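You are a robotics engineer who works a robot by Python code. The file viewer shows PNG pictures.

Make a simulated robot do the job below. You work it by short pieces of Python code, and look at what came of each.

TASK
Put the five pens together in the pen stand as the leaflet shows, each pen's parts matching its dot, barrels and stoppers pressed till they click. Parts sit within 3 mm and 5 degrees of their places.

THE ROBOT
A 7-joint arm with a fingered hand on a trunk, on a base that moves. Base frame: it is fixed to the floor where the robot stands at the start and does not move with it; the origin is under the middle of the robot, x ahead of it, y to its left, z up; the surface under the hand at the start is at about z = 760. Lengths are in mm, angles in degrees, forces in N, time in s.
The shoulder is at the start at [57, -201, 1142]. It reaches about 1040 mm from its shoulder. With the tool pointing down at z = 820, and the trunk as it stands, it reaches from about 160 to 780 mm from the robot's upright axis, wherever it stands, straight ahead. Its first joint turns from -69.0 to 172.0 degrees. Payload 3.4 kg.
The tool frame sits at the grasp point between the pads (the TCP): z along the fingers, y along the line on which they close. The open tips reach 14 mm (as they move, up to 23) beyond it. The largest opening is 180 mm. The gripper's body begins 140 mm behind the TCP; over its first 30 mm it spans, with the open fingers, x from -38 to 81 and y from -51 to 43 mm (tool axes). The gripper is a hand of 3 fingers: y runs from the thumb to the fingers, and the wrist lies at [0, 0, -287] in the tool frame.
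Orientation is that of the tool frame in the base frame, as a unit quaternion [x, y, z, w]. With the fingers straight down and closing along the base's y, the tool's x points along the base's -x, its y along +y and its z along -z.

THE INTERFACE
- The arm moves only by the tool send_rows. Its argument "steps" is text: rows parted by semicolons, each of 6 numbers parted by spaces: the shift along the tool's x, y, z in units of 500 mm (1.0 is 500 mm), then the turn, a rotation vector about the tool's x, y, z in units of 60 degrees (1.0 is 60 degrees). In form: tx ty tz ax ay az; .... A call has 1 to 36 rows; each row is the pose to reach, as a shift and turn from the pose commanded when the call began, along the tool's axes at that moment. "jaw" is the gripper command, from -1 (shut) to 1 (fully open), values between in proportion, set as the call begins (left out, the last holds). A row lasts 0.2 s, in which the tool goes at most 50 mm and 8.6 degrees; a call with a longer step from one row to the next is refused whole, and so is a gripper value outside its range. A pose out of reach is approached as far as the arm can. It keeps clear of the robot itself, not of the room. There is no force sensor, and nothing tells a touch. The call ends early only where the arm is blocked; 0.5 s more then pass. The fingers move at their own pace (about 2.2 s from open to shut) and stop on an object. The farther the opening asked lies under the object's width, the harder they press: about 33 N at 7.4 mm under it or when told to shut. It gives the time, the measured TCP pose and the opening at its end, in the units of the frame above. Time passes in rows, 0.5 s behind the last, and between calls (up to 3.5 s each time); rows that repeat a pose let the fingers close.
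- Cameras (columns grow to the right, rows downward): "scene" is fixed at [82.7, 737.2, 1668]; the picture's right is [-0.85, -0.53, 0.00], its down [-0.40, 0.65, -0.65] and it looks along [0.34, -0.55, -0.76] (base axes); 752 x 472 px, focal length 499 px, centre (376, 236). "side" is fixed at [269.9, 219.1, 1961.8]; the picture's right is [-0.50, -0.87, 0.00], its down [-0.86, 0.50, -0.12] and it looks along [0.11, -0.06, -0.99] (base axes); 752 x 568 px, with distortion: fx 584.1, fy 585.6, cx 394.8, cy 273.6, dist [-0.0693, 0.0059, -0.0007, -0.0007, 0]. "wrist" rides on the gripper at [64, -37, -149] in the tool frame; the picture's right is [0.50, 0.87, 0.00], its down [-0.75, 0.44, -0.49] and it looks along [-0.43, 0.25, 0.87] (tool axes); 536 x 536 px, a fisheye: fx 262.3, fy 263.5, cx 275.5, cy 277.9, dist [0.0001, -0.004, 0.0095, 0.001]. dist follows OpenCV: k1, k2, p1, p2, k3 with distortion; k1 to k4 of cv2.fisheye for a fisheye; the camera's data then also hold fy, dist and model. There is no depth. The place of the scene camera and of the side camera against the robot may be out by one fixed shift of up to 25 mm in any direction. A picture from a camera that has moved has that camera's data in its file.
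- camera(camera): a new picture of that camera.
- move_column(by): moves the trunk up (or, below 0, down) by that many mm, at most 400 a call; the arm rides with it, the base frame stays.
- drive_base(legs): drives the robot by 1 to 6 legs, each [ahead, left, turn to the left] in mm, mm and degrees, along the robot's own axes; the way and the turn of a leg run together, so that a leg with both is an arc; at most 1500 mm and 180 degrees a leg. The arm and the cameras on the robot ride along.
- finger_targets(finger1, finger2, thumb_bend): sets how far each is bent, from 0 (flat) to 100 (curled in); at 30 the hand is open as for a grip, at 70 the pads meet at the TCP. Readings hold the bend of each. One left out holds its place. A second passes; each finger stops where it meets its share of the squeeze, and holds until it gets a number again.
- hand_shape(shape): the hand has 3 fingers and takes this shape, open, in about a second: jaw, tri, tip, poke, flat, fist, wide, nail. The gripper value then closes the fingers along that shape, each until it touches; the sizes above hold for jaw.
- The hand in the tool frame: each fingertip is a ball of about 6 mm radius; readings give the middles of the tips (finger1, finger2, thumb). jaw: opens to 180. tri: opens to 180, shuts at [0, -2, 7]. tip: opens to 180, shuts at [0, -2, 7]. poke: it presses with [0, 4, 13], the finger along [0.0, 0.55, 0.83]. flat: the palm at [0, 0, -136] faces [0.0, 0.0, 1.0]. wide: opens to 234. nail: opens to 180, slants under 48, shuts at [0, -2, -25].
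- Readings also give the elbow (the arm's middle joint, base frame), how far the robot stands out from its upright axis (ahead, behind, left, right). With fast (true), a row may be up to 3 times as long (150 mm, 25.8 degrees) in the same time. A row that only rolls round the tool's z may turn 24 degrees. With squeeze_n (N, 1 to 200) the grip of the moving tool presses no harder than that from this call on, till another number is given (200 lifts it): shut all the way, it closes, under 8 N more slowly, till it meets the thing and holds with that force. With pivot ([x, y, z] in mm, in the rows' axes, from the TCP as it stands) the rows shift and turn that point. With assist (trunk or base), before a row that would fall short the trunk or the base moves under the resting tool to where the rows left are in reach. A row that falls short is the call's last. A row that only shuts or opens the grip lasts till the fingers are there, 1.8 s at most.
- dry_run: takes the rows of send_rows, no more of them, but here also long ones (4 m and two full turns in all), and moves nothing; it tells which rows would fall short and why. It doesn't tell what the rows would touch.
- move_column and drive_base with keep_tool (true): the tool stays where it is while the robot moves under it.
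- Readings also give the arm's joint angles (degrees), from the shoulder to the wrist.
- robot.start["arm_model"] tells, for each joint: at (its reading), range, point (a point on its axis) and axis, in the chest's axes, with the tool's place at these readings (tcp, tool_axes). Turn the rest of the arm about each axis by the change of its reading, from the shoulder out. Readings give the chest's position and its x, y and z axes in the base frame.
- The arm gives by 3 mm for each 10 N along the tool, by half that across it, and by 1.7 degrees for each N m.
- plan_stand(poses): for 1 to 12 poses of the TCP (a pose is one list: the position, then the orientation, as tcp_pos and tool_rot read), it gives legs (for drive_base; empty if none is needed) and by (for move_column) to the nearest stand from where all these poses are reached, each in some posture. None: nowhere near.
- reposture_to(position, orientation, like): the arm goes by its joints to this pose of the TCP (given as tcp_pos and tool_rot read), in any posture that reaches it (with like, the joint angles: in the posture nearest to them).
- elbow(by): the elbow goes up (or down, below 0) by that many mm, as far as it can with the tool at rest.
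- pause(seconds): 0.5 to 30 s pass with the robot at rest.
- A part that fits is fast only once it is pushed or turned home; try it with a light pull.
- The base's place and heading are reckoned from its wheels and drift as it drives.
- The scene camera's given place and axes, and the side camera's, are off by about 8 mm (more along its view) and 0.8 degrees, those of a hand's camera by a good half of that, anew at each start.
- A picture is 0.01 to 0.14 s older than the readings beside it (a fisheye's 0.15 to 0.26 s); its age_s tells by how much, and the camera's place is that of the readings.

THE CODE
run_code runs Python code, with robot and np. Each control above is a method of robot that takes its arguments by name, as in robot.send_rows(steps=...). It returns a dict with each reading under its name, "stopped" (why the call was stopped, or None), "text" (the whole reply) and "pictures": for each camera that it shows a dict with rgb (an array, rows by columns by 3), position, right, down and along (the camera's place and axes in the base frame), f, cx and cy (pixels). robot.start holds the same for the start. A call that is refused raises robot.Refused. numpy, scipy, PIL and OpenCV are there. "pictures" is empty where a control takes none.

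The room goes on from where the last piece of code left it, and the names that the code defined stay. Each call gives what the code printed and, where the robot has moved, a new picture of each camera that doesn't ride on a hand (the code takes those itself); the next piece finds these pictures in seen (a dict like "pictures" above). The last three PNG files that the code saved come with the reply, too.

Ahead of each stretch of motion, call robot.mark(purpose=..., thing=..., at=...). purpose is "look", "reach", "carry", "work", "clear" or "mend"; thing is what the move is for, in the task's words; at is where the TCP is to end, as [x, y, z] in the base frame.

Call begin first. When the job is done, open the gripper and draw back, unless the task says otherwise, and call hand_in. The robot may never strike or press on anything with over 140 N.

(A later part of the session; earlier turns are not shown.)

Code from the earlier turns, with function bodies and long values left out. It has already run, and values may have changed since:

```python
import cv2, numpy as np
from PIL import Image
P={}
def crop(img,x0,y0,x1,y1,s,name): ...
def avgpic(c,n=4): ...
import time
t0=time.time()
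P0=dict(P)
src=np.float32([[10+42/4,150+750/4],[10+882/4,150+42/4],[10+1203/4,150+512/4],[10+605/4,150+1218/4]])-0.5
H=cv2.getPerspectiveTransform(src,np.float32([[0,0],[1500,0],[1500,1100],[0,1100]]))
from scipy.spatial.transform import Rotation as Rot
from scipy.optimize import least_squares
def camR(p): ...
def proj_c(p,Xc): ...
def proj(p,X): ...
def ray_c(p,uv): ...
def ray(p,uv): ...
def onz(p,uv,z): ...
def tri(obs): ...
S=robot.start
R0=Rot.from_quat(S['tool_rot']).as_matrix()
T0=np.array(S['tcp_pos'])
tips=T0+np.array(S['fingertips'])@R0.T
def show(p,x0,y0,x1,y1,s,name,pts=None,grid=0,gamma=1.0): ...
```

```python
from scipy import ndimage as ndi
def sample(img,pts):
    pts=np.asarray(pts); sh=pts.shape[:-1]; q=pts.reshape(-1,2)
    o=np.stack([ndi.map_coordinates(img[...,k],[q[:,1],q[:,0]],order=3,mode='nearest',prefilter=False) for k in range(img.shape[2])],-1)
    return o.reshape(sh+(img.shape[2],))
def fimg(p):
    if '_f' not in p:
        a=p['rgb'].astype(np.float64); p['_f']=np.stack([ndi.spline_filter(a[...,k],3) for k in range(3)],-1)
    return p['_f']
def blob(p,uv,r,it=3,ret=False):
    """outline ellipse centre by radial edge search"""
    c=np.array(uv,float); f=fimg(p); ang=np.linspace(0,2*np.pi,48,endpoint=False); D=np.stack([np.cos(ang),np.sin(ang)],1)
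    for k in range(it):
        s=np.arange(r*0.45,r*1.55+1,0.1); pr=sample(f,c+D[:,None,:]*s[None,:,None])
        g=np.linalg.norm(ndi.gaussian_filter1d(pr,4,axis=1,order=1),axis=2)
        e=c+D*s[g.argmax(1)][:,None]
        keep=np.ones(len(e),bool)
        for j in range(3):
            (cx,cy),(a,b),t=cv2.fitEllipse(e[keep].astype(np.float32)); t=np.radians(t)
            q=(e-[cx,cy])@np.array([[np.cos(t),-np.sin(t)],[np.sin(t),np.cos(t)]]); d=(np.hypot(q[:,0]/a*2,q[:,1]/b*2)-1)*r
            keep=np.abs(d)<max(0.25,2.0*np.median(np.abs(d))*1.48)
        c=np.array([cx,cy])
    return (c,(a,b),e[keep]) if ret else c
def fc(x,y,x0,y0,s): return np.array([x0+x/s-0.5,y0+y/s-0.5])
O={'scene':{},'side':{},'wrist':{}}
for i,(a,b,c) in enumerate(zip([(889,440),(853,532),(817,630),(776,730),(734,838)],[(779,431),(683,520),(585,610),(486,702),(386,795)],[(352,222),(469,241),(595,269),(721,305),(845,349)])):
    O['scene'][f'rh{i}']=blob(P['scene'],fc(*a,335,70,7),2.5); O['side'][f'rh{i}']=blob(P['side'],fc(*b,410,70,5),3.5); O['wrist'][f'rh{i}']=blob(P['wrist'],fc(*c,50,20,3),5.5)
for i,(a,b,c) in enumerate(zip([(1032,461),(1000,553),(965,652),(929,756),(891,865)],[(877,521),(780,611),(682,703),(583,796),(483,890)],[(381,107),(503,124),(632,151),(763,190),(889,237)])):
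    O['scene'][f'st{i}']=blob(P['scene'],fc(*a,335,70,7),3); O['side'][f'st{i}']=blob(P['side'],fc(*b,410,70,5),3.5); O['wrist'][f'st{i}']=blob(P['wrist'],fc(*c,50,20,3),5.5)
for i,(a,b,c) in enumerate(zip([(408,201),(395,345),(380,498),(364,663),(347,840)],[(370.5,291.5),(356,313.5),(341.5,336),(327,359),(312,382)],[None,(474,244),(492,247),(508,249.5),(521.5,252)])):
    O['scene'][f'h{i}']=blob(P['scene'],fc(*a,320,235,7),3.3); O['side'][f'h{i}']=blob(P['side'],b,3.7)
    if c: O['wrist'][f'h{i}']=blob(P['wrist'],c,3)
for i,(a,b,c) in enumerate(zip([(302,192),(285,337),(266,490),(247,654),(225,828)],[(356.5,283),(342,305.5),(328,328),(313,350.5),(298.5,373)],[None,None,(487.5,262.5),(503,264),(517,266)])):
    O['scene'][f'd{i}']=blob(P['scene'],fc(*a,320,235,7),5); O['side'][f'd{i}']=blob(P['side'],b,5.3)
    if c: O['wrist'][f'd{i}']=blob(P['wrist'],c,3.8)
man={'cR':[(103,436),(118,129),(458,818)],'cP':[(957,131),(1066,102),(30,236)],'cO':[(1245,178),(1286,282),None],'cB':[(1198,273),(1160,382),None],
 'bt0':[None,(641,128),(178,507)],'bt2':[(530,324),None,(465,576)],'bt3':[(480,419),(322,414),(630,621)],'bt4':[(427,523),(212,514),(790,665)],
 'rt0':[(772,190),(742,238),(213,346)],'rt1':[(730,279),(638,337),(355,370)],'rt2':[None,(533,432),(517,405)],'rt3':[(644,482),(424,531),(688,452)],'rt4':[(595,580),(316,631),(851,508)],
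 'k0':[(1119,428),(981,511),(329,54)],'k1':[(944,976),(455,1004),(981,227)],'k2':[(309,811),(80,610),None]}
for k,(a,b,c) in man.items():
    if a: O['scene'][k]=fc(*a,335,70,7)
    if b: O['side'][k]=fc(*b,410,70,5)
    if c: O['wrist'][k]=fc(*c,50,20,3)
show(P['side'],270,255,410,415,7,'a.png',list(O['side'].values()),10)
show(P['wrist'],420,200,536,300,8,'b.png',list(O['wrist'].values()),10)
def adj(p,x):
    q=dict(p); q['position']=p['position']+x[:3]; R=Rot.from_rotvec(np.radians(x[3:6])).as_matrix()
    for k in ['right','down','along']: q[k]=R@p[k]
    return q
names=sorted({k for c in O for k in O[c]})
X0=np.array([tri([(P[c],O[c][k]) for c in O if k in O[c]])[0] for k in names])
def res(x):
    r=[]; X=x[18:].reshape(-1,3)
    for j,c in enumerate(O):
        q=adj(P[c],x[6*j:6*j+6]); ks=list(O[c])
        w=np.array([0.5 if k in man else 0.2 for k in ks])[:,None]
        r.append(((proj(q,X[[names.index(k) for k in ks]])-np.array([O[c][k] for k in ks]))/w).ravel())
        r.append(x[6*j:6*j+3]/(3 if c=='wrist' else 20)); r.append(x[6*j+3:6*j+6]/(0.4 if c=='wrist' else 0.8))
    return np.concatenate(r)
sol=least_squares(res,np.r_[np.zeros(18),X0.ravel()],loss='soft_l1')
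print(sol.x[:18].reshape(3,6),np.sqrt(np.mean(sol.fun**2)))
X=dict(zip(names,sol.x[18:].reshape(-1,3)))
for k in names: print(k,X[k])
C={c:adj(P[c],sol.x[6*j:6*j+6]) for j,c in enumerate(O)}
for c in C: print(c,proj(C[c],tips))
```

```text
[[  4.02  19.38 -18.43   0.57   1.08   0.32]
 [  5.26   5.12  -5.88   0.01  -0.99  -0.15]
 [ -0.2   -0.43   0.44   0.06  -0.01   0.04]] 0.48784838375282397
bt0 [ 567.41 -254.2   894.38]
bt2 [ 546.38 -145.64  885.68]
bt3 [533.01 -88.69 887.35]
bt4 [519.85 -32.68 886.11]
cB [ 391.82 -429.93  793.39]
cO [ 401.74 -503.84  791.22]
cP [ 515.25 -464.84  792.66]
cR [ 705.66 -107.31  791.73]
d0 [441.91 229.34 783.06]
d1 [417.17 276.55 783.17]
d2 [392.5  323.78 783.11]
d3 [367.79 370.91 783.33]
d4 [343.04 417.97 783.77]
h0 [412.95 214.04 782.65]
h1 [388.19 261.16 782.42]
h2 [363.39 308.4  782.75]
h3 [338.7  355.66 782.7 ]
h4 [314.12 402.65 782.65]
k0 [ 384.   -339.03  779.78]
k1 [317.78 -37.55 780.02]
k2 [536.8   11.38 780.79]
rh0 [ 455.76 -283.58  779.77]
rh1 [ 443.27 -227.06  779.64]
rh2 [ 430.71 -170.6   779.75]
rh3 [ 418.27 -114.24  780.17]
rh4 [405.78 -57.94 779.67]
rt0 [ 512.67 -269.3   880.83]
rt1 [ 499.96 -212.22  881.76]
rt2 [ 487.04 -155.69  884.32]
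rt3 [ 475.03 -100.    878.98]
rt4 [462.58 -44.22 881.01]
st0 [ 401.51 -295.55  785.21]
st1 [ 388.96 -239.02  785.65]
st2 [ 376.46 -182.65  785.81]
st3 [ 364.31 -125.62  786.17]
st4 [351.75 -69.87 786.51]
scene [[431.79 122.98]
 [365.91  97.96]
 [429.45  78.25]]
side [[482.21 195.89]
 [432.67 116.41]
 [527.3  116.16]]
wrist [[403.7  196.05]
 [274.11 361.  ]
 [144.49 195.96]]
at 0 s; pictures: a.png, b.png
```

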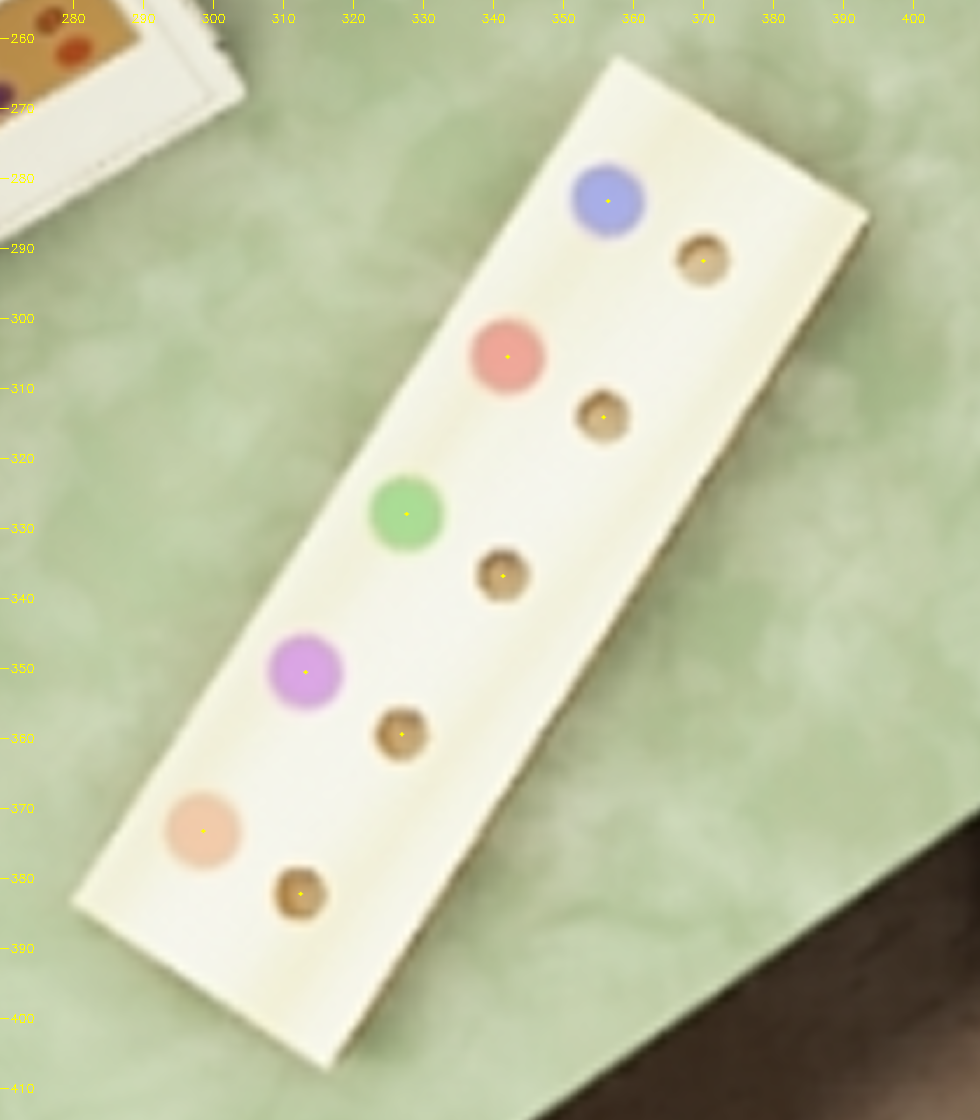

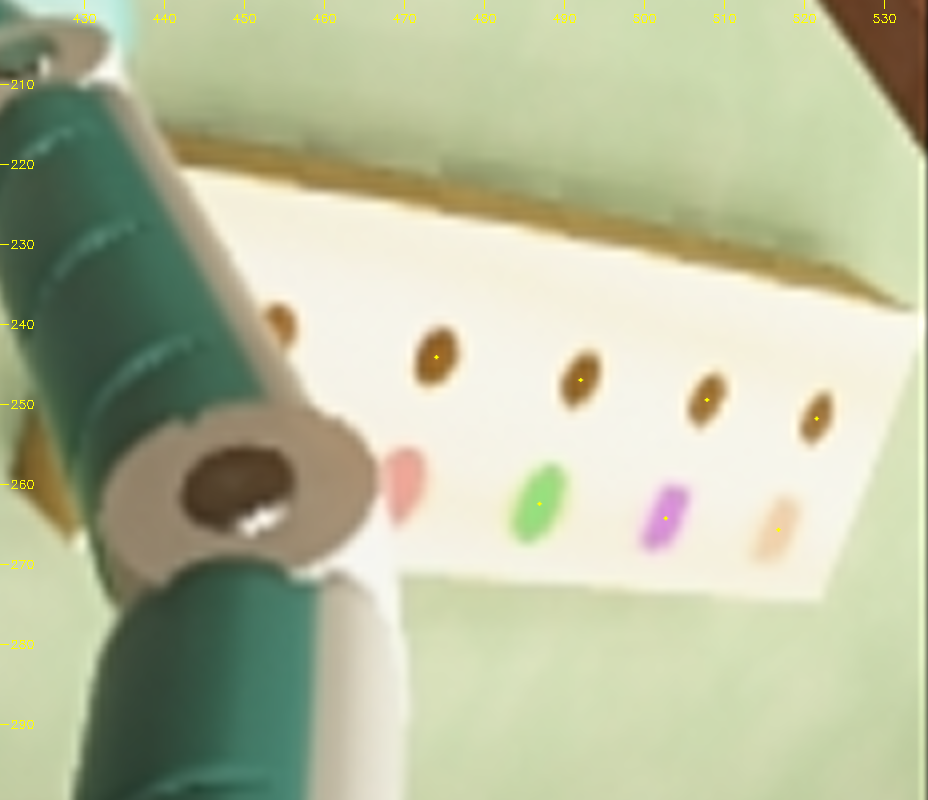

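```python
print('cG',onz(C['scene'],fc(401,232,335,70,7),792.5))
for k,uv in dict(R=(107,530),G=(398,326),P=(943,228),O=(1226,270),B=(1178,368)).items():
    top=X['c'+k] if k!='G' else onz(C['scene'],fc(401,232,335,70,7),792.5)[0]
    zs=np.arange(730,780,0.2); e=[np.linalg.norm(proj(C['scene'],[top[0],top[1],z])[0]-fc(*uv,335,70,7)) for z in zs]; print(k,zs[np.argmin(e)],min(e))
print('table corners',onz(C['scene'],[[385,64],[549,112],[372,470],[52,421]],750))
print('leaflet',onz(C['scene'],[[310,278],[161,454]],752), tri([(C['scene'],(230,160)),(C['side'],(234.5,166))]),tri([(C['scene'],(20,337)),(C['side'],(12,297))]))
def Ryaw(yaw): return Rot.from_euler('z',yaw,degrees=True)*Rot.from_quat([0,1,0,0])
CMD={'p':np.array(S['tcp_pos'],float),'R':Rot.from_quat(S['tool_rot'])}
def rows_txt(poses):
    out=[]; Ri=CMD['R'].inv()
    for p,R in poses:
        t=Ri.apply(np.array(p)-CMD['p'])/500; a=np.degrees((Ri*R).as_rotvec())/60
        out.append(' '.join('%.6f'%v for v in np.r_[t,a]))
    return '; '.join(out)
for yaw in [0,30,60,-30]:
    poses=[([690,-107,900],Ryaw(yaw)),([690,-107,790],Ryaw(yaw)),([413,214,950],Ryaw(yaw)),([314,403,810],Ryaw(yaw)),([314,403,1040],Ryaw(yaw)),([400,-500,950],Ryaw(yaw)),([400,-500,790],Ryaw(yaw)),([567,-254,1030],Ryaw(yaw)),([352,-70,800],Ryaw(yaw))]
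    try:
        r=robot.dry_run(steps=rows_txt(poses)); print(yaw,r['text'])
    except Exception as e: print(yaw,e)
```

```text
cG [[ 675.59 -279.28  792.5 ]]
R 745.2000000000035 0.24999996126407215
G 746.0000000000036 0.13543319025335268
P 745.8000000000036 0.5245753864115681
O 746.0000000000036 0.6819719167791082
B 746.6000000000038 0.5090584770757384
table corners [[ 830.26 -496.23  750.  ]
 [ 293.47 -544.13  750.  ]
 [ 204.94  563.61  750.  ]
 [ 728.47  799.29  750.  ]]
leaflet [[527.49 307.93 752.  ]
 [522.26 735.18 752.  ]] (array([ 683.29,  308.07, 1017.13]), [array([-0.2, -0.1]), array([0.2, 0.1])]) (array([ 676.43,  738.1 , 1018.92]), [array([-0.7, -0.1]), array([0.5, 0.2])])
0 would fall short: row 4, 5, 6 (row 4: joint 2, 7 at its end (1 is at the shoulder); short by 123.0 mm and 0.0 degrees; another posture of the arm reaches the last pose; with assist the robot looks for a place from which the rows are in reach)
fingertips at the last pose, as now bent (base frame): [[267.0, -22.0, 795.0], [433.0, -22.0, 795.0], [350.0, -166.0, 795.0]]
30 would fall short: row 4, 5, 6 (row 4: joint 2 at its end (1 is at the shoulder); short by 92.0 mm and 0.0 degrees; another posture of the arm reaches the last pose; with assist the robot looks for a place from which the rows are in reach)
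fingertips at the last pose, as now bent (base frame): [[255.0, -70.0, 795.0], [398.0, 13.0, 795.0], [398.0, -153.0, 795.0]]
60 would fall short: row 4, 5, 6 (row 4: joint 2 at its end (1 is at the shoulder); short by 91.0 mm and 0.0 degrees; another posture of the arm reaches the last pose; with assist the robot looks for a place from which the rows are in reach)
fingertips at the last pose, as now bent (base frame): [[267.0, -118.0, 795.0], [350.0, 26.0, 795.0], [434.0, -118.0, 795.0]]
-30 would fall short: row 4, 5, 6, 9 (row 4: joint 2, 7 at its end (1 is at the shoulder); short by 213.0 mm and 0.0 degrees; another posture of the arm reaches the last pose; with assist the robot looks for a place from which the rows are in reach)
fingertips at the last pose, as now bent (base frame): [[303.0, 13.0, 795.0], [446.0, -70.0, 795.0], [302.0, -153.0, 795.0]]
at 0 s; pictures: scene, side
```

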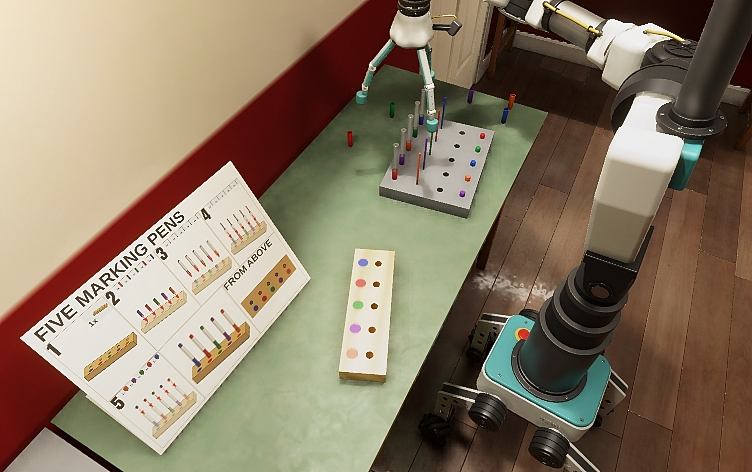

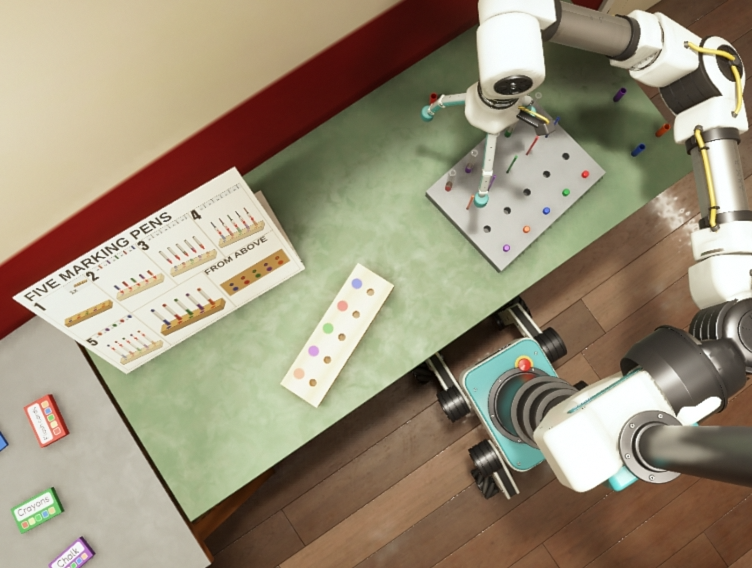

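```python
AM=S['arm_model']; q0=np.array(AM['at']); QR=np.array(AM['range']); AP=np.array(AM['point']); AX=np.array(AM['axis']); AX/=np.linalg.norm(AX,axis=1)[:,None]
Rt0=Rot.from_matrix(np.array(AM['tool_axes']).T).as_matrix(); pt0=np.array(AM['tcp'])
def rodr(a,t):
    K=np.array([[0,-a[2],a[1]],[a[2],0,-a[0]],[-a[1],a[0],0]]); return np.eye(3)+np.sin(t)*K+(1-np.cos(t))*K@K
def fk(q,jac=False):
    R=np.eye(3); t=np.zeros(3); ax=[];pp=[]
    for i in range(7):
        ax.append(R@AX[i]); pp.append(R@AP[i]+t)
        Ri=rodr(AX[i],np.radians(q[i]-q0[i])); t=t+R@(AP[i]-Ri@AP[i]); R=R@Ri
    p=R@pt0+t; Rr=R@Rt0
    if jac:
        ax=np.array(ax); pp=np.array(pp); return p,Rr,np.vstack([np.cross(ax,p-pp).T,ax.T]),pp
    return p,Rr
CH=np.array(S['chest axes']).T; CP=np.array(S['chest position'])
print(CP+CH@fk(S['joint angles'])[0], fk(q0,True)[3]@CH.T+CP)
def ik_margin(pw,Rw,base=(0,0,0),dz=0,qs=None):
    Rb=Rot.from_euler('z',base[2],degrees=True).as_matrix(); cp=Rb@(CP+[0,0,dz])+[base[0],base[1],0]; ch=Rb@CH
    p=ch.T@(np.array(pw)-cp); R=ch.T@Rw
    q=np.array(q0 if qs is None else qs,float)
    for it in range(70):
        pf,Rf,J,pp=fk(q,True); e=np.r_[(p-pf)/300,Rot.from_matrix(R@Rf.T).as_rotvec()]; J=J.copy(); J[:3]/=300
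        Ji=J.T@np.linalg.inv(J@J.T+1e-3*np.eye(6)); dq=np.degrees(Ji@e)
        lo=q-QR[:,0]; hi=QR[:,1]-q; g=np.exp(-lo/12)-np.exp(-hi/12); g=np.clip(g,-3,3)
        if it<60: dq+=(np.eye(7)-np.linalg.pinv(J)@J)@g*8
        q=q+dq*min(1,12/np.abs(dq).max())
    m=np.minimum(q-QR[:,0],QR[:,1]-q)
    return (m.min() if np.linalg.norm(e)<0.01 else -99),q,cp+ch@pp[3]
keyp=[[700,-107,795],[672,-275,795],[402,-497,795],[402,-497,900],[515,-460,795],[565,-250,890],[565,-250,940],[352,-70,805],[400,-292,805],[413,210,815],[413,210,1030],[316,395,815],[316,395,1030]]
for base in [(0,0,0),(0,0,20),(-10,120,0),(-15,200,0),(-10,100,15),(0,0,30),(-10,100,30)]:
  for dz in [0,100]:
    ms=[]
    for k in keyp:
        best=max([ik_margin(k,Ryaw(y).as_matrix(),base,dz) for y in [60]],key=lambda t:t[0]); ms.append(best[0])
    print(base,dz,np.round(ms))
```

```text
[514.24 -77.27 994.72] [[  57.15 -126.6  1142.22]
 [  57.19 -201.5  1142.25]
 [ 155.06 -262.18 1134.8 ]
 [ 399.74 -379.37 1131.17]
 [ 474.62 -301.74 1179.08]
 [ 513.27  -76.59 1282.07]
 [ 513.45  -76.7  1227.  ]]
(0, 0, 0) 0 [ 28.  27.  36.  21.  28.  22.  20.  17.  22.  19.  20. -11. -10.]
(0, 0, 0) 100 [ 34.  34.  45.  36.  39.  28.  25.  21.  26.  19.  20. -11. -11.]
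(0, 0, 20) 0 [27. 28. 23. 19. 39. 18. 12.  4. 13. 30. 26. 11. 11.]
(0, 0, 20) 100 [35. 38. 32. 23. 46. 31. 25. 10. 18. 32. 28. 11. 12.]
(-10, 120, 0) 0 [27. 27. 37. 21. 29. 20. 17. 14. 31. 31. 26.  8.  9.]
(-10, 120, 0) 100 [34. 35. 50. 36. 40. 27. 24. 18. 37. 32. 29.  8.  8.]
(-15, 200, 0) 0 [27. 27. 35. 19. 28. 19. 16. 16. 34. 30. 25. 19. 21.]
(-15, 200, 0) 100 [34. 34. 48. 34. 39. 28. 23. 20. 46. 32. 28. 20. 20.]
(-10, 100, 15) 0 [27. 28. 31. 27. 40. 18. 12.  5. 25. 30. 25. 20. 21.]
(-10, 100, 15) 100 [35. 38. 38. 30. 52. 32. 25. 10. 29. 32. 28. 20. 21.]
(0, 0, 30) 0 [27. 34. 10.  6. 26. 27. 20. -1. 11. 29. 25. 23. 23.]
(0, 0, 30) 100 [37. 46. 21. 10. 34. 36. 34.  5. 16. 31. 27. 23. 23.]
(-10, 100, 30) 0 [29. 37. 12.  8. 27. 32. 26. -1. 14. 25. 22. 26. 28.]
(-10, 100, 30) 100 [40. 50. 21. 12. 34. 39. 37.  4. 25. 29. 25. 28. 28.]
at 0 s; pictures: none, as the robot has not moved
```

```python
for yaw in [0,30,60,90]:
    ps=[list(map(float,k))+list(map(float,Ryaw(yaw).as_quat())) for k in keyp[:12][:3]+keyp[4:]]
    try: print(yaw,robot.plan_stand(poses=ps)['text'])
    except Exception as e: print(e)
show(P['side'],380,250,620,520,4,'a.png',None,20,0.6)
show(P['scene'],380,220,680,472,4,'b.png',None,20,0.5)
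```

```text
0 legs: [[0.0, 75.0, 0.0], [0.0, 0.0, 15.0]]
by: 0.0
30 legs: [[0.0, 75.0, 0.0], [0.0, 0.0, 15.0]]
by: 0.0
60 legs: [[0.0, 75.0, 0.0], [0.0, 0.0, 15.0]]
by: 0.0
90 legs: [[0.0, 75.0, 0.0], [0.0, 0.0, 15.0]]
by: 0.0
at 0 s; pictures: scene, side, a.png, b.png
```

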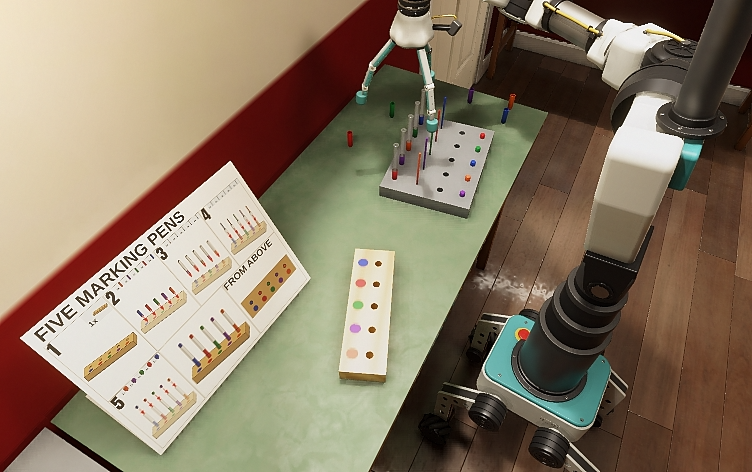

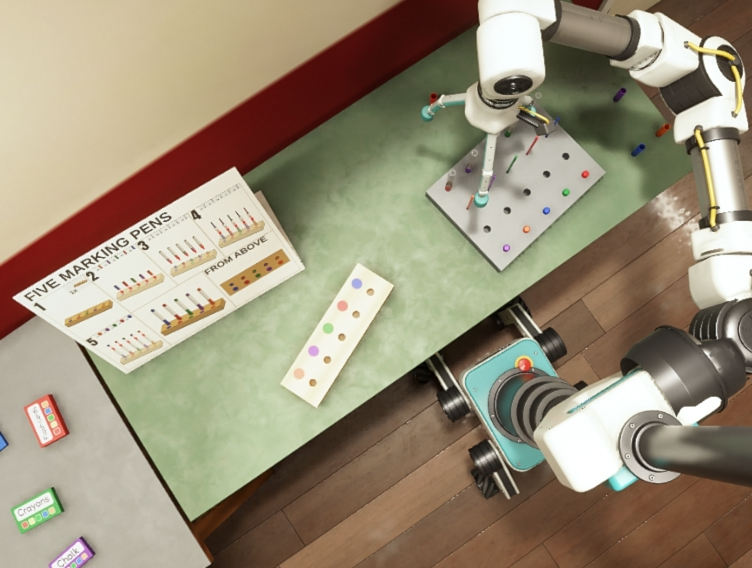

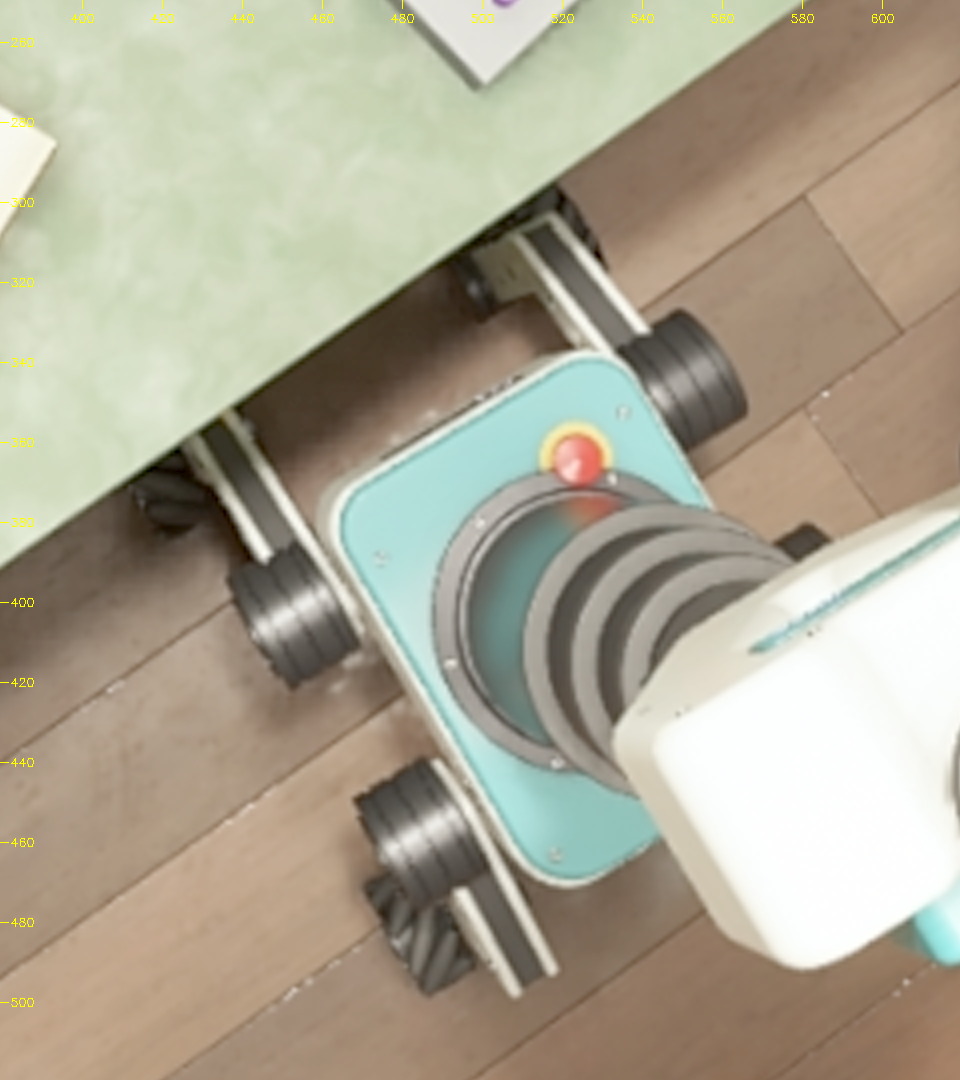

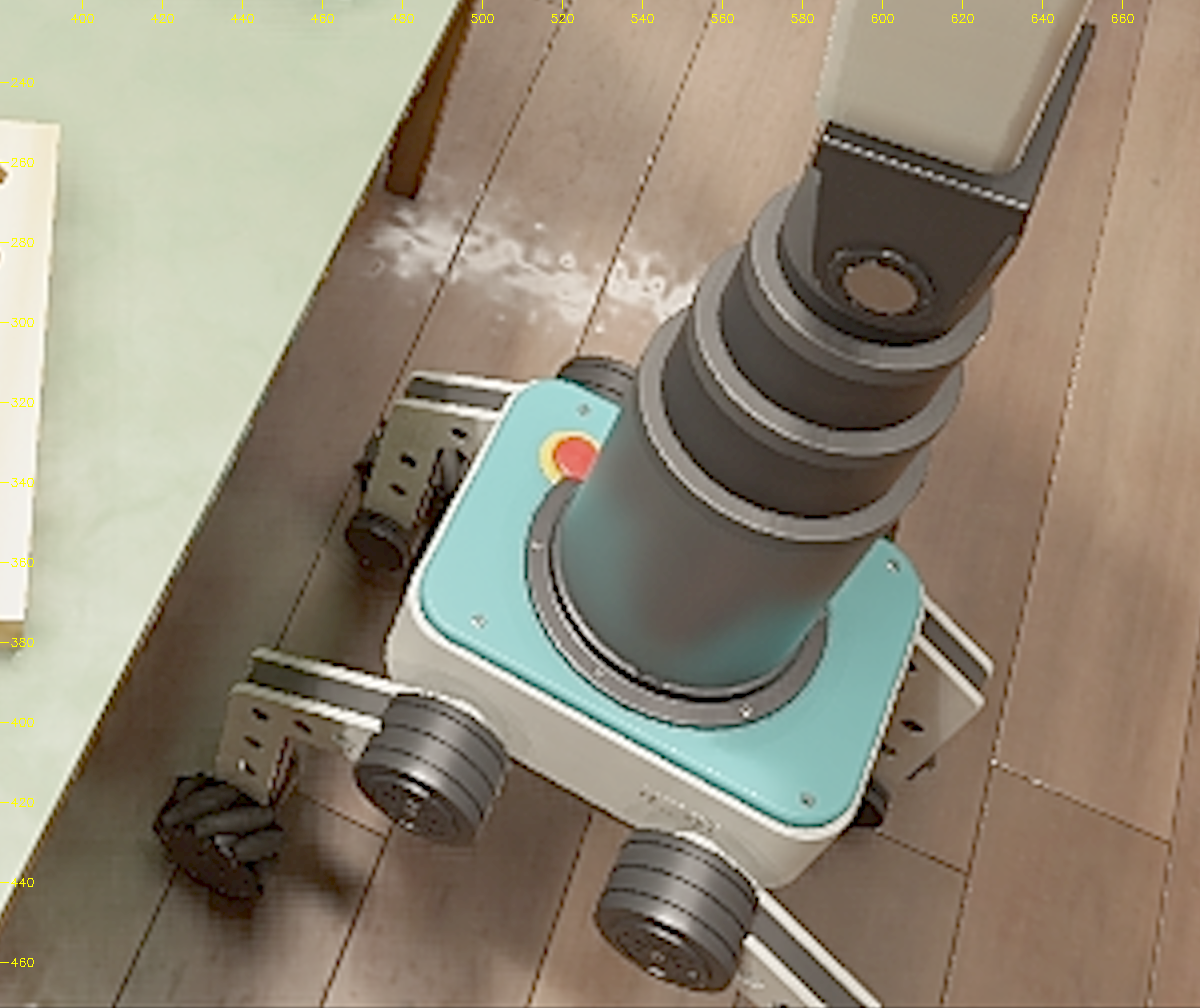

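```python
robot.mark(purpose='reach',thing='pen parts and pen stand',at=[504,120,991])
r=robot.drive_base(legs=[[-15,200,0]])
print(r['text'])
LAST=r
def snap(c='wrist',n=3):
    ims=[]
    for i in range(n):
        r=robot.camera(camera=c); p=r['pictures'][c]; ims.append(p['rgb'].astype(np.float32))
    p=dict(p); p['rgb']=np.clip(np.mean(ims,0)+0.5,0,255).astype(np.uint8)
    p['r']={k:v for k,v in r.items() if k not in('pictures',)}
    return p
W=[]
W.append(snap('wrist',5)); print(W[-1]['r'])
show(W[-1],0,0,536,536,2,'a.png')
```

```text
t: 2.2
tcp_pos: [504.5, 121.4, 991.9]
tool_rot: [-0.001, 1.0, 0.001, -0.001]
grip_width: 179.8
shape: jaw
bend: [30.0, 30.0, 30.0]
fingertips: [[83.0, 47.8, 6.0], [-83.2, 47.7, 7.7], [-0.3, -96.5, 6.7]]
joint angles: [92.7, 31.7, -62.6, 96.2, -91.4, 115.3, 153.2]
elbow: [386.0, -178.0, 1130.0]
trunk travel left (down, up): [-250.0, 292.0]
robot x, y, heading: [-15.9, 201.7, -0.1]
stands out: [631.0, 270.0, 266.0, 466.0]
chest position: [27.7, 196.0, 1143.0]
chest axes: [[0.9918, 0.0022, -0.1275], [-0.0018, 1.0, 0.0032], [0.1275, -0.0029, 0.9918]]
{'stopped': None, 'text': 'taken', 'taken': ''}
at 2 s; pictures: scene, side, a.png
```

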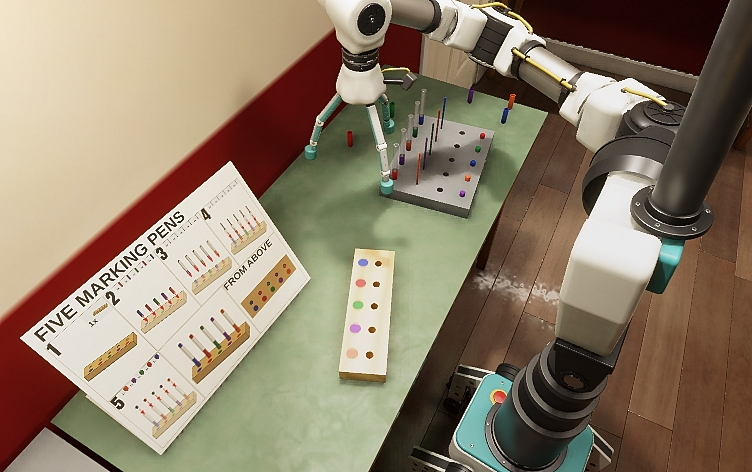

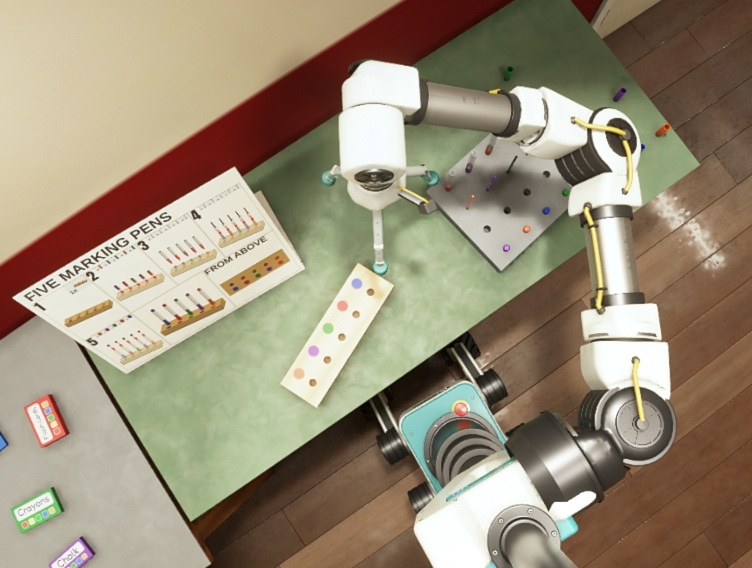

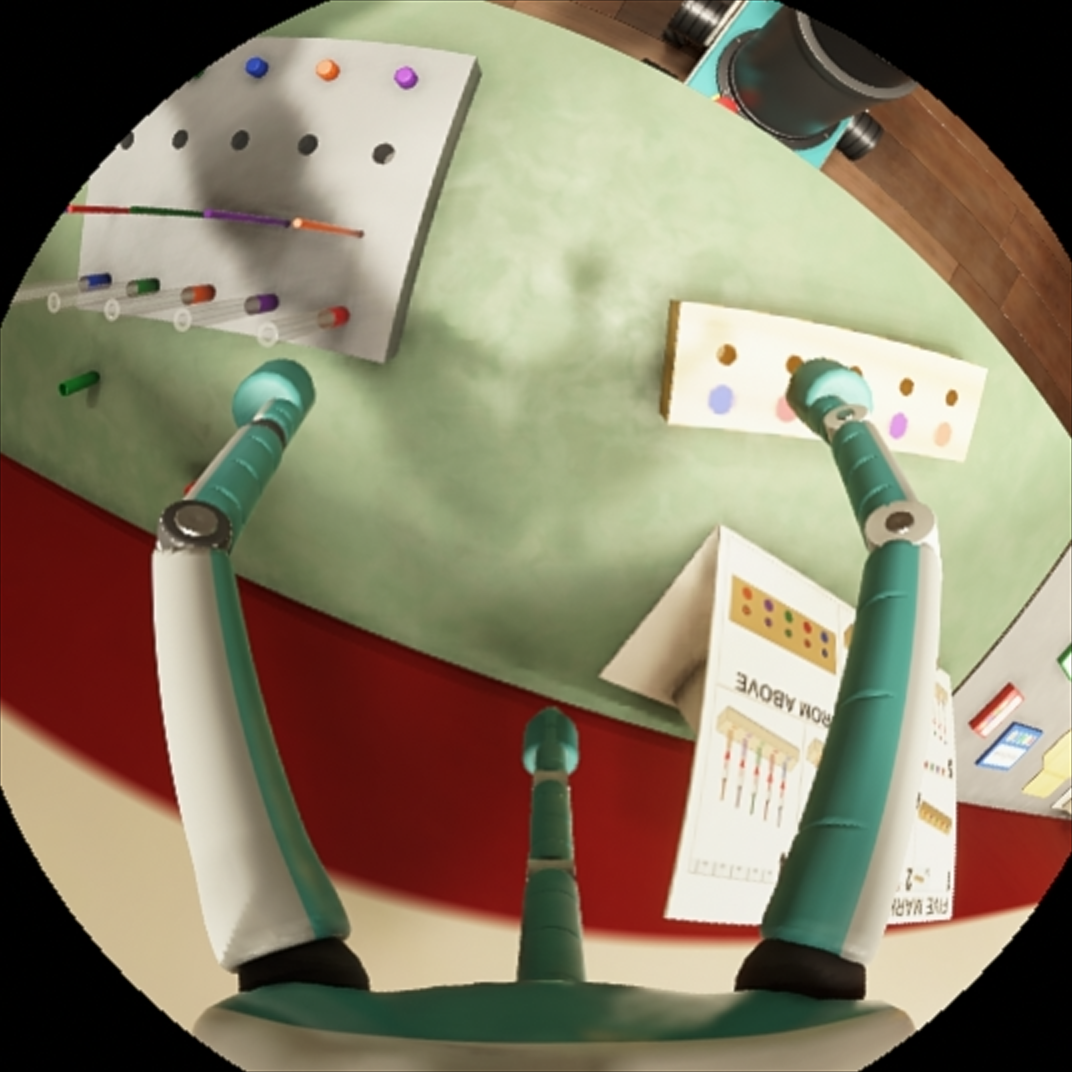

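```python
W[0]['rd']=LAST
w0=dict(P0['wrist']); w0['rd']=S; w0['pre']=True
w0['obs']=dict(O['wrist'])
w=W[0]; w['obs']={}
for k,(uv,r_) in {'st2':((257,67),5.2),'st3':((327,69),5.3),'st4':((405,77),5.4),'rh1':((180,139),4.3),'rh2':((240,139),4.7),'rh3':((308,144),5),'rh4':((383,153),5.3),
   'h0':((726,354),5),'h3':((907,386),4),'h4':((951,397),3.5),'d0':((721,399),6.8),'d3':((898,425),5),'d4':((942,433),4.7)}.items():
    w['obs'][k]=blob(w,np.array(uv)/2-0.5,r_)
for k,uv in {'bt0':(54,302),'bt1':(112,310),'bt2':(182,320),'bt3':(267,334),'rt4':(297,223),'rt3':(208,213),'cG':(64,389)}.items(): w['obs'][k]=np.array(uv)/2-0.5
O['scene']['cG']=fc(401,232,335,70,7); O['scene']['bt1']=fc(576,229,335,70,7)
SC=snap('scene',2); SD=snap('side',2)
show(w,0,0,260,220,5,'a.png',list(w['obs'].values()),20)
show(SC,375,80,455,190,10,'b.png',None,10)
show(SD,440,55,690,220,5,'c.png',None,10)
def mount(w):
    rd=w['rd']; Rt=Rot.from_quat(rd['tool_rot']).as_matrix()
    return Rt.T@(w['position']-np.array(rd['tcp_pos'])), camR(w)@Rt
print(mount(w0),mount(w))
```

```text
(array([  65.8 ,  -36.9 , -148.67]), array([[ 0.5 ,  0.87,  0.  ],
       [-0.75,  0.44, -0.49],
       [-0.43,  0.25,  0.87]])) (array([  64.17,  -35.58, -146.94]), array([[ 0.5 ,  0.87,  0.  ],
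       [-0.75,  0.43, -0.49],
       [-0.43,  0.24,  0.87]]))
at 2 s; pictures: a.png, b.png, c.png
```

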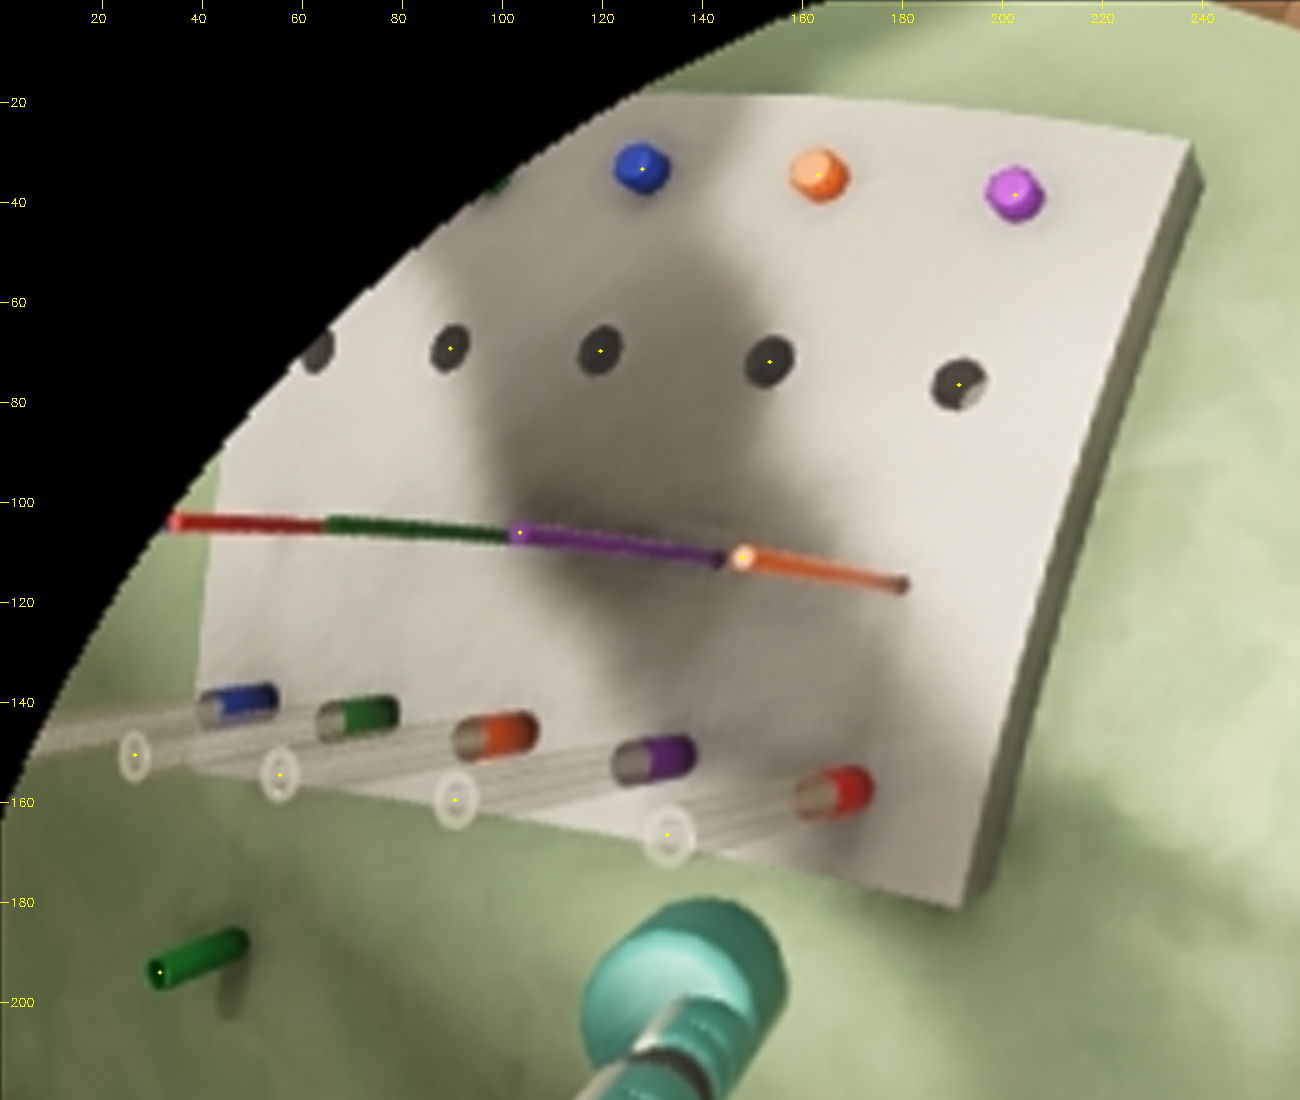

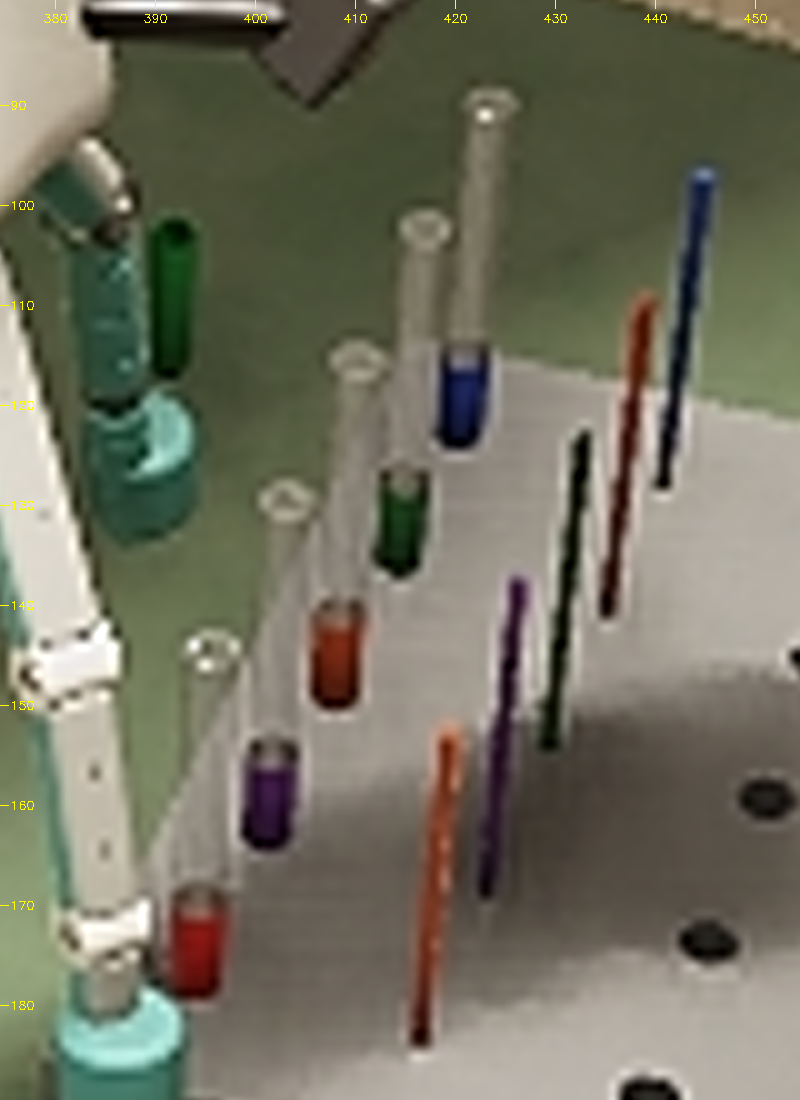

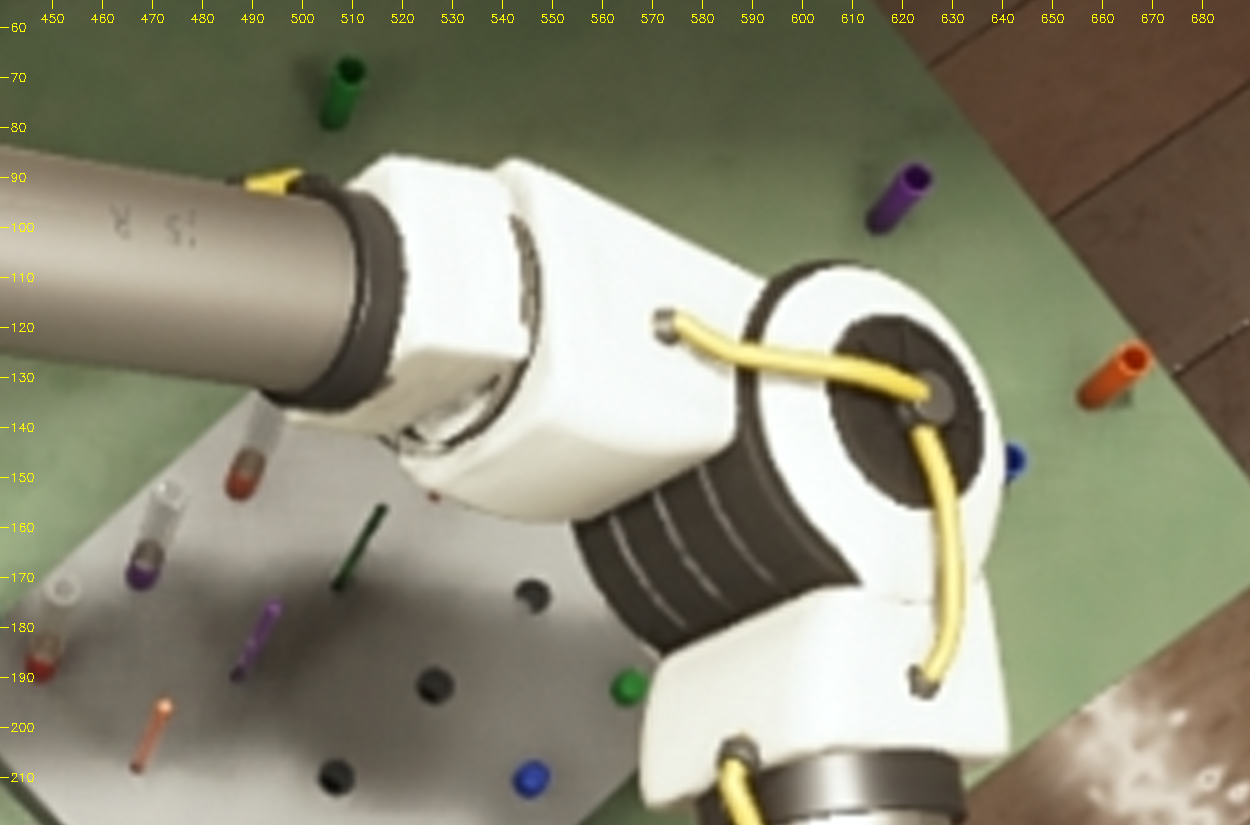

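```python
del w['obs']['bt0']
for k,uv in {'bt1':(54,302),'bt2':(112,310),'bt3':(182,320),'bt4':(267,334)}.items(): w['obs'][k]=blob(w,np.array(uv)/2-0.5,5)
O['scene']['bt0']=fc(491,103,375,80,10); O['scene']['rt2']=fc(584,436,375,80,10); O['side']['cG']=fc(350,71,440,55,5)
w0['obs']['bt0']=blob(w0,w0['obs']['bt0'],5); 
for k in ['bt2','bt3','bt4']: w0['obs'][k]=blob(w0,w0['obs'][k],6)
W=[w0,w]
from scipy.sparse import lil_matrix
def wadj(p,d,v=None):
    """d: mount error in the camera frame (3 shift,3 rot); v: the view's own error (base frame)"""
    R=camR(p); pos=p['position']+R.T@d[:3]; R2=Rot.from_rotvec(np.radians(d[3:6])).as_matrix()@R
    q={k:p[k] for k in p}
    if v is not None:
        pos=pos+v[:3]; R2=R2@Rot.from_rotvec(np.radians(v[3:6])).as_matrix().T
    q['position']=pos; q['right'],q['down'],q['along']=R2
    return q
precise=lambda k:k[:2] in('rh',) or k[0] in 'hd'
def BA(extra=None,sv=(0.6,0.1),verbose=True):
    global X,C,DW
    names=sorted({k for c in ['scene','side'] for k in O[c]}|{k for w in W for k in w['obs']})
    cnt={k:sum(k in O[c] for c in ['scene','side'])+sum(k in w['obs'] for w in W) for k in names}
    names=[k for k in names if cnt[k]>=2]; idx={k:i for i,k in enumerate(names)}
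    X0=np.array([X[k] if k in X else tri([(C[c],O[c][k]) for c in C if c!='wrist' and k in O[c]]+[(w,w['obs'][k]) for w in W if k in w['obs']])[0] for k in names])
    nw=len(W); n0=18+6*nw
    def res(x,det=False):
        r=[]; XX=x[n0:].reshape(-1,3); D=[]
        for j,c in enumerate(['scene','side']):
            q=adj(P0[c],x[6*j:6*j+6]); ks=[k for k in O[c] if k in idx]
            s=np.array([0.12 if precise(k) else 0.4 for k in ks])[:,None]
            e=proj(q,XX[[idx[k] for k in ks]])-np.array([O[c][k] for k in ks]); r.append((e/s).ravel()); D.append((c,ks,e))
            r.append(x[6*j:6*j+3]/20); r.append(x[6*j+3:6*j+6]/0.8)
        r.append(x[12:15]/3); r.append(x[15:18]/0.4)
        for j,w in enumerate(W):
            v=x[18+6*j:24+6*j]; q=wadj(w,x[12:18],v); ks=[k for k in w['obs'] if k in idx]
            if ks:
                s=np.array([0.15 if precise(k) else 0.4 for k in ks])[:,None]
                e=proj(q,XX[[idx[k] for k in ks]])-np.array([w['obs'][k] for k in ks]); r.append((e/s).ravel()); D.append((j,ks,e))
            r.append(v/(np.array([4,4,sv[0],sv[1],sv[1],0.4]) if w.get('pre') else np.repeat(sv,3)))
        for pre in ['rh','h']:
            z=XX[[idx[f'{pre}{i}'] for i in range(5)]]; r.append(np.diff(z[:,2])/0.05); r.append(np.diff(z,2,axis=0).ravel()/0.05)
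        if extra: r.append(extra(x,XX,idx))
        return D if det else np.concatenate(r)
    x0=np.r_[np.zeros(n0),X0.ravel()]
    if 'BAX' in globals(): x0[:min(len(BAX),n0)]=BAX[:n0]
    sol=least_squares(res,x0,loss='soft_l1',x_scale='jac',max_nfev=40)
    x=sol.x; globals()['BAX']=x[:n0].copy()
    X.update(dict(zip(names,x[n0:].reshape(-1,3)))); DW=x[12:18].copy()
    C={c:adj(P0[c],x[6*j:6*j+6]) for j,c in enumerate(['scene','side'])}
    for j,w in enumerate(W): w['v']=x[18+6*j:24+6*j].copy()
    if verbose:
        print(x[:n0].reshape(-1,6)); print('rms',np.sqrt(np.mean(sol.fun**2)))
        for c,ks,e in res(x,True):
            bad=[(k,np.round(ee,1)) for k,ee in zip(ks,e) if np.linalg.norm(ee)>0.7]
            if bad: print(c,bad)
BA()
for k in sorted(X): print(k,X[k])
```

```text
[[  4.73  16.55 -19.1    0.65   0.82   0.29]
 [  8.28   1.66  -6.57   0.11  -1.05  -0.18]
 [ -0.14  -0.12  -0.6    0.23  -0.06  -0.07]
 [  2.71  -1.07   0.14  -0.09  -0.01   0.03]
 [ -0.06   0.01  -0.12   0.13   0.    -0.  ]]
rms 0.5928965058026222
scene [('k1', array([-0.8, -0. ]))]
side [('st4', array([-0.1,  1.1]))]
0 [('bt4', array([-0.1,  2.1]))]
1 [('bt3', array([-0. ,  1.3])), ('bt4', array([-0. , -0.9]))]
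bt0 [ 572.98 -257.8   889.01]
bt1 [ 561.05 -201.57  888.73]
bt2 [ 548.82 -145.93  887.9 ]
bt3 [536.69 -90.52 887.64]
bt4 [523.72 -33.37 886.85]
cB [ 395.43 -430.2   793.52]
cG [ 679.28 -280.03  793.31]
cO [ 405.29 -503.9   791.38]
cP [ 518.39 -464.55  793.83]
cR [ 708.78 -108.23  793.41]
d0 [445.97 227.89 783.74]
d1 [421.25 275.15 784.02]
d2 [396.62 322.37 783.98]
d3 [371.93 369.47 784.14]
d4 [347.39 416.45 784.15]
h0 [416.97 212.71 783.42]
h1 [392.28 259.87 783.42]
h2 [367.6  307.03 783.43]
h3 [342.92 354.19 783.43]
h4 [318.26 401.34 783.43]
k0 [ 387.6  -339.28  780.26]
k1 [321.75 -38.32 780.48]
k2 [540.41  10.39 782.15]
rh0 [ 459.25 -283.85  780.6 ]
rh1 [ 446.82 -227.55  780.6 ]
rh2 [ 434.39 -171.25  780.59]
rh3 [ 421.97 -114.96  780.59]
rh4 [409.54 -58.67 780.59]
rt0 [ 515.72 -269.68  881.82]
rt1 [ 503.13 -212.82  882.69]
rt2 [ 490.72 -156.94  882.34]
rt3 [ 478.22 -100.89  880.71]
rt4 [466.09 -44.98 881.12]
st0 [ 405.1  -295.89  785.78]
st1 [ 392.62 -239.48  786.21]
st2 [ 380.19 -183.23  786.16]
st3 [ 368.04 -126.34  787.06]
st4 [355.52 -70.53 786.77]
at 2 s; pictures: none, as the robot has not moved
```

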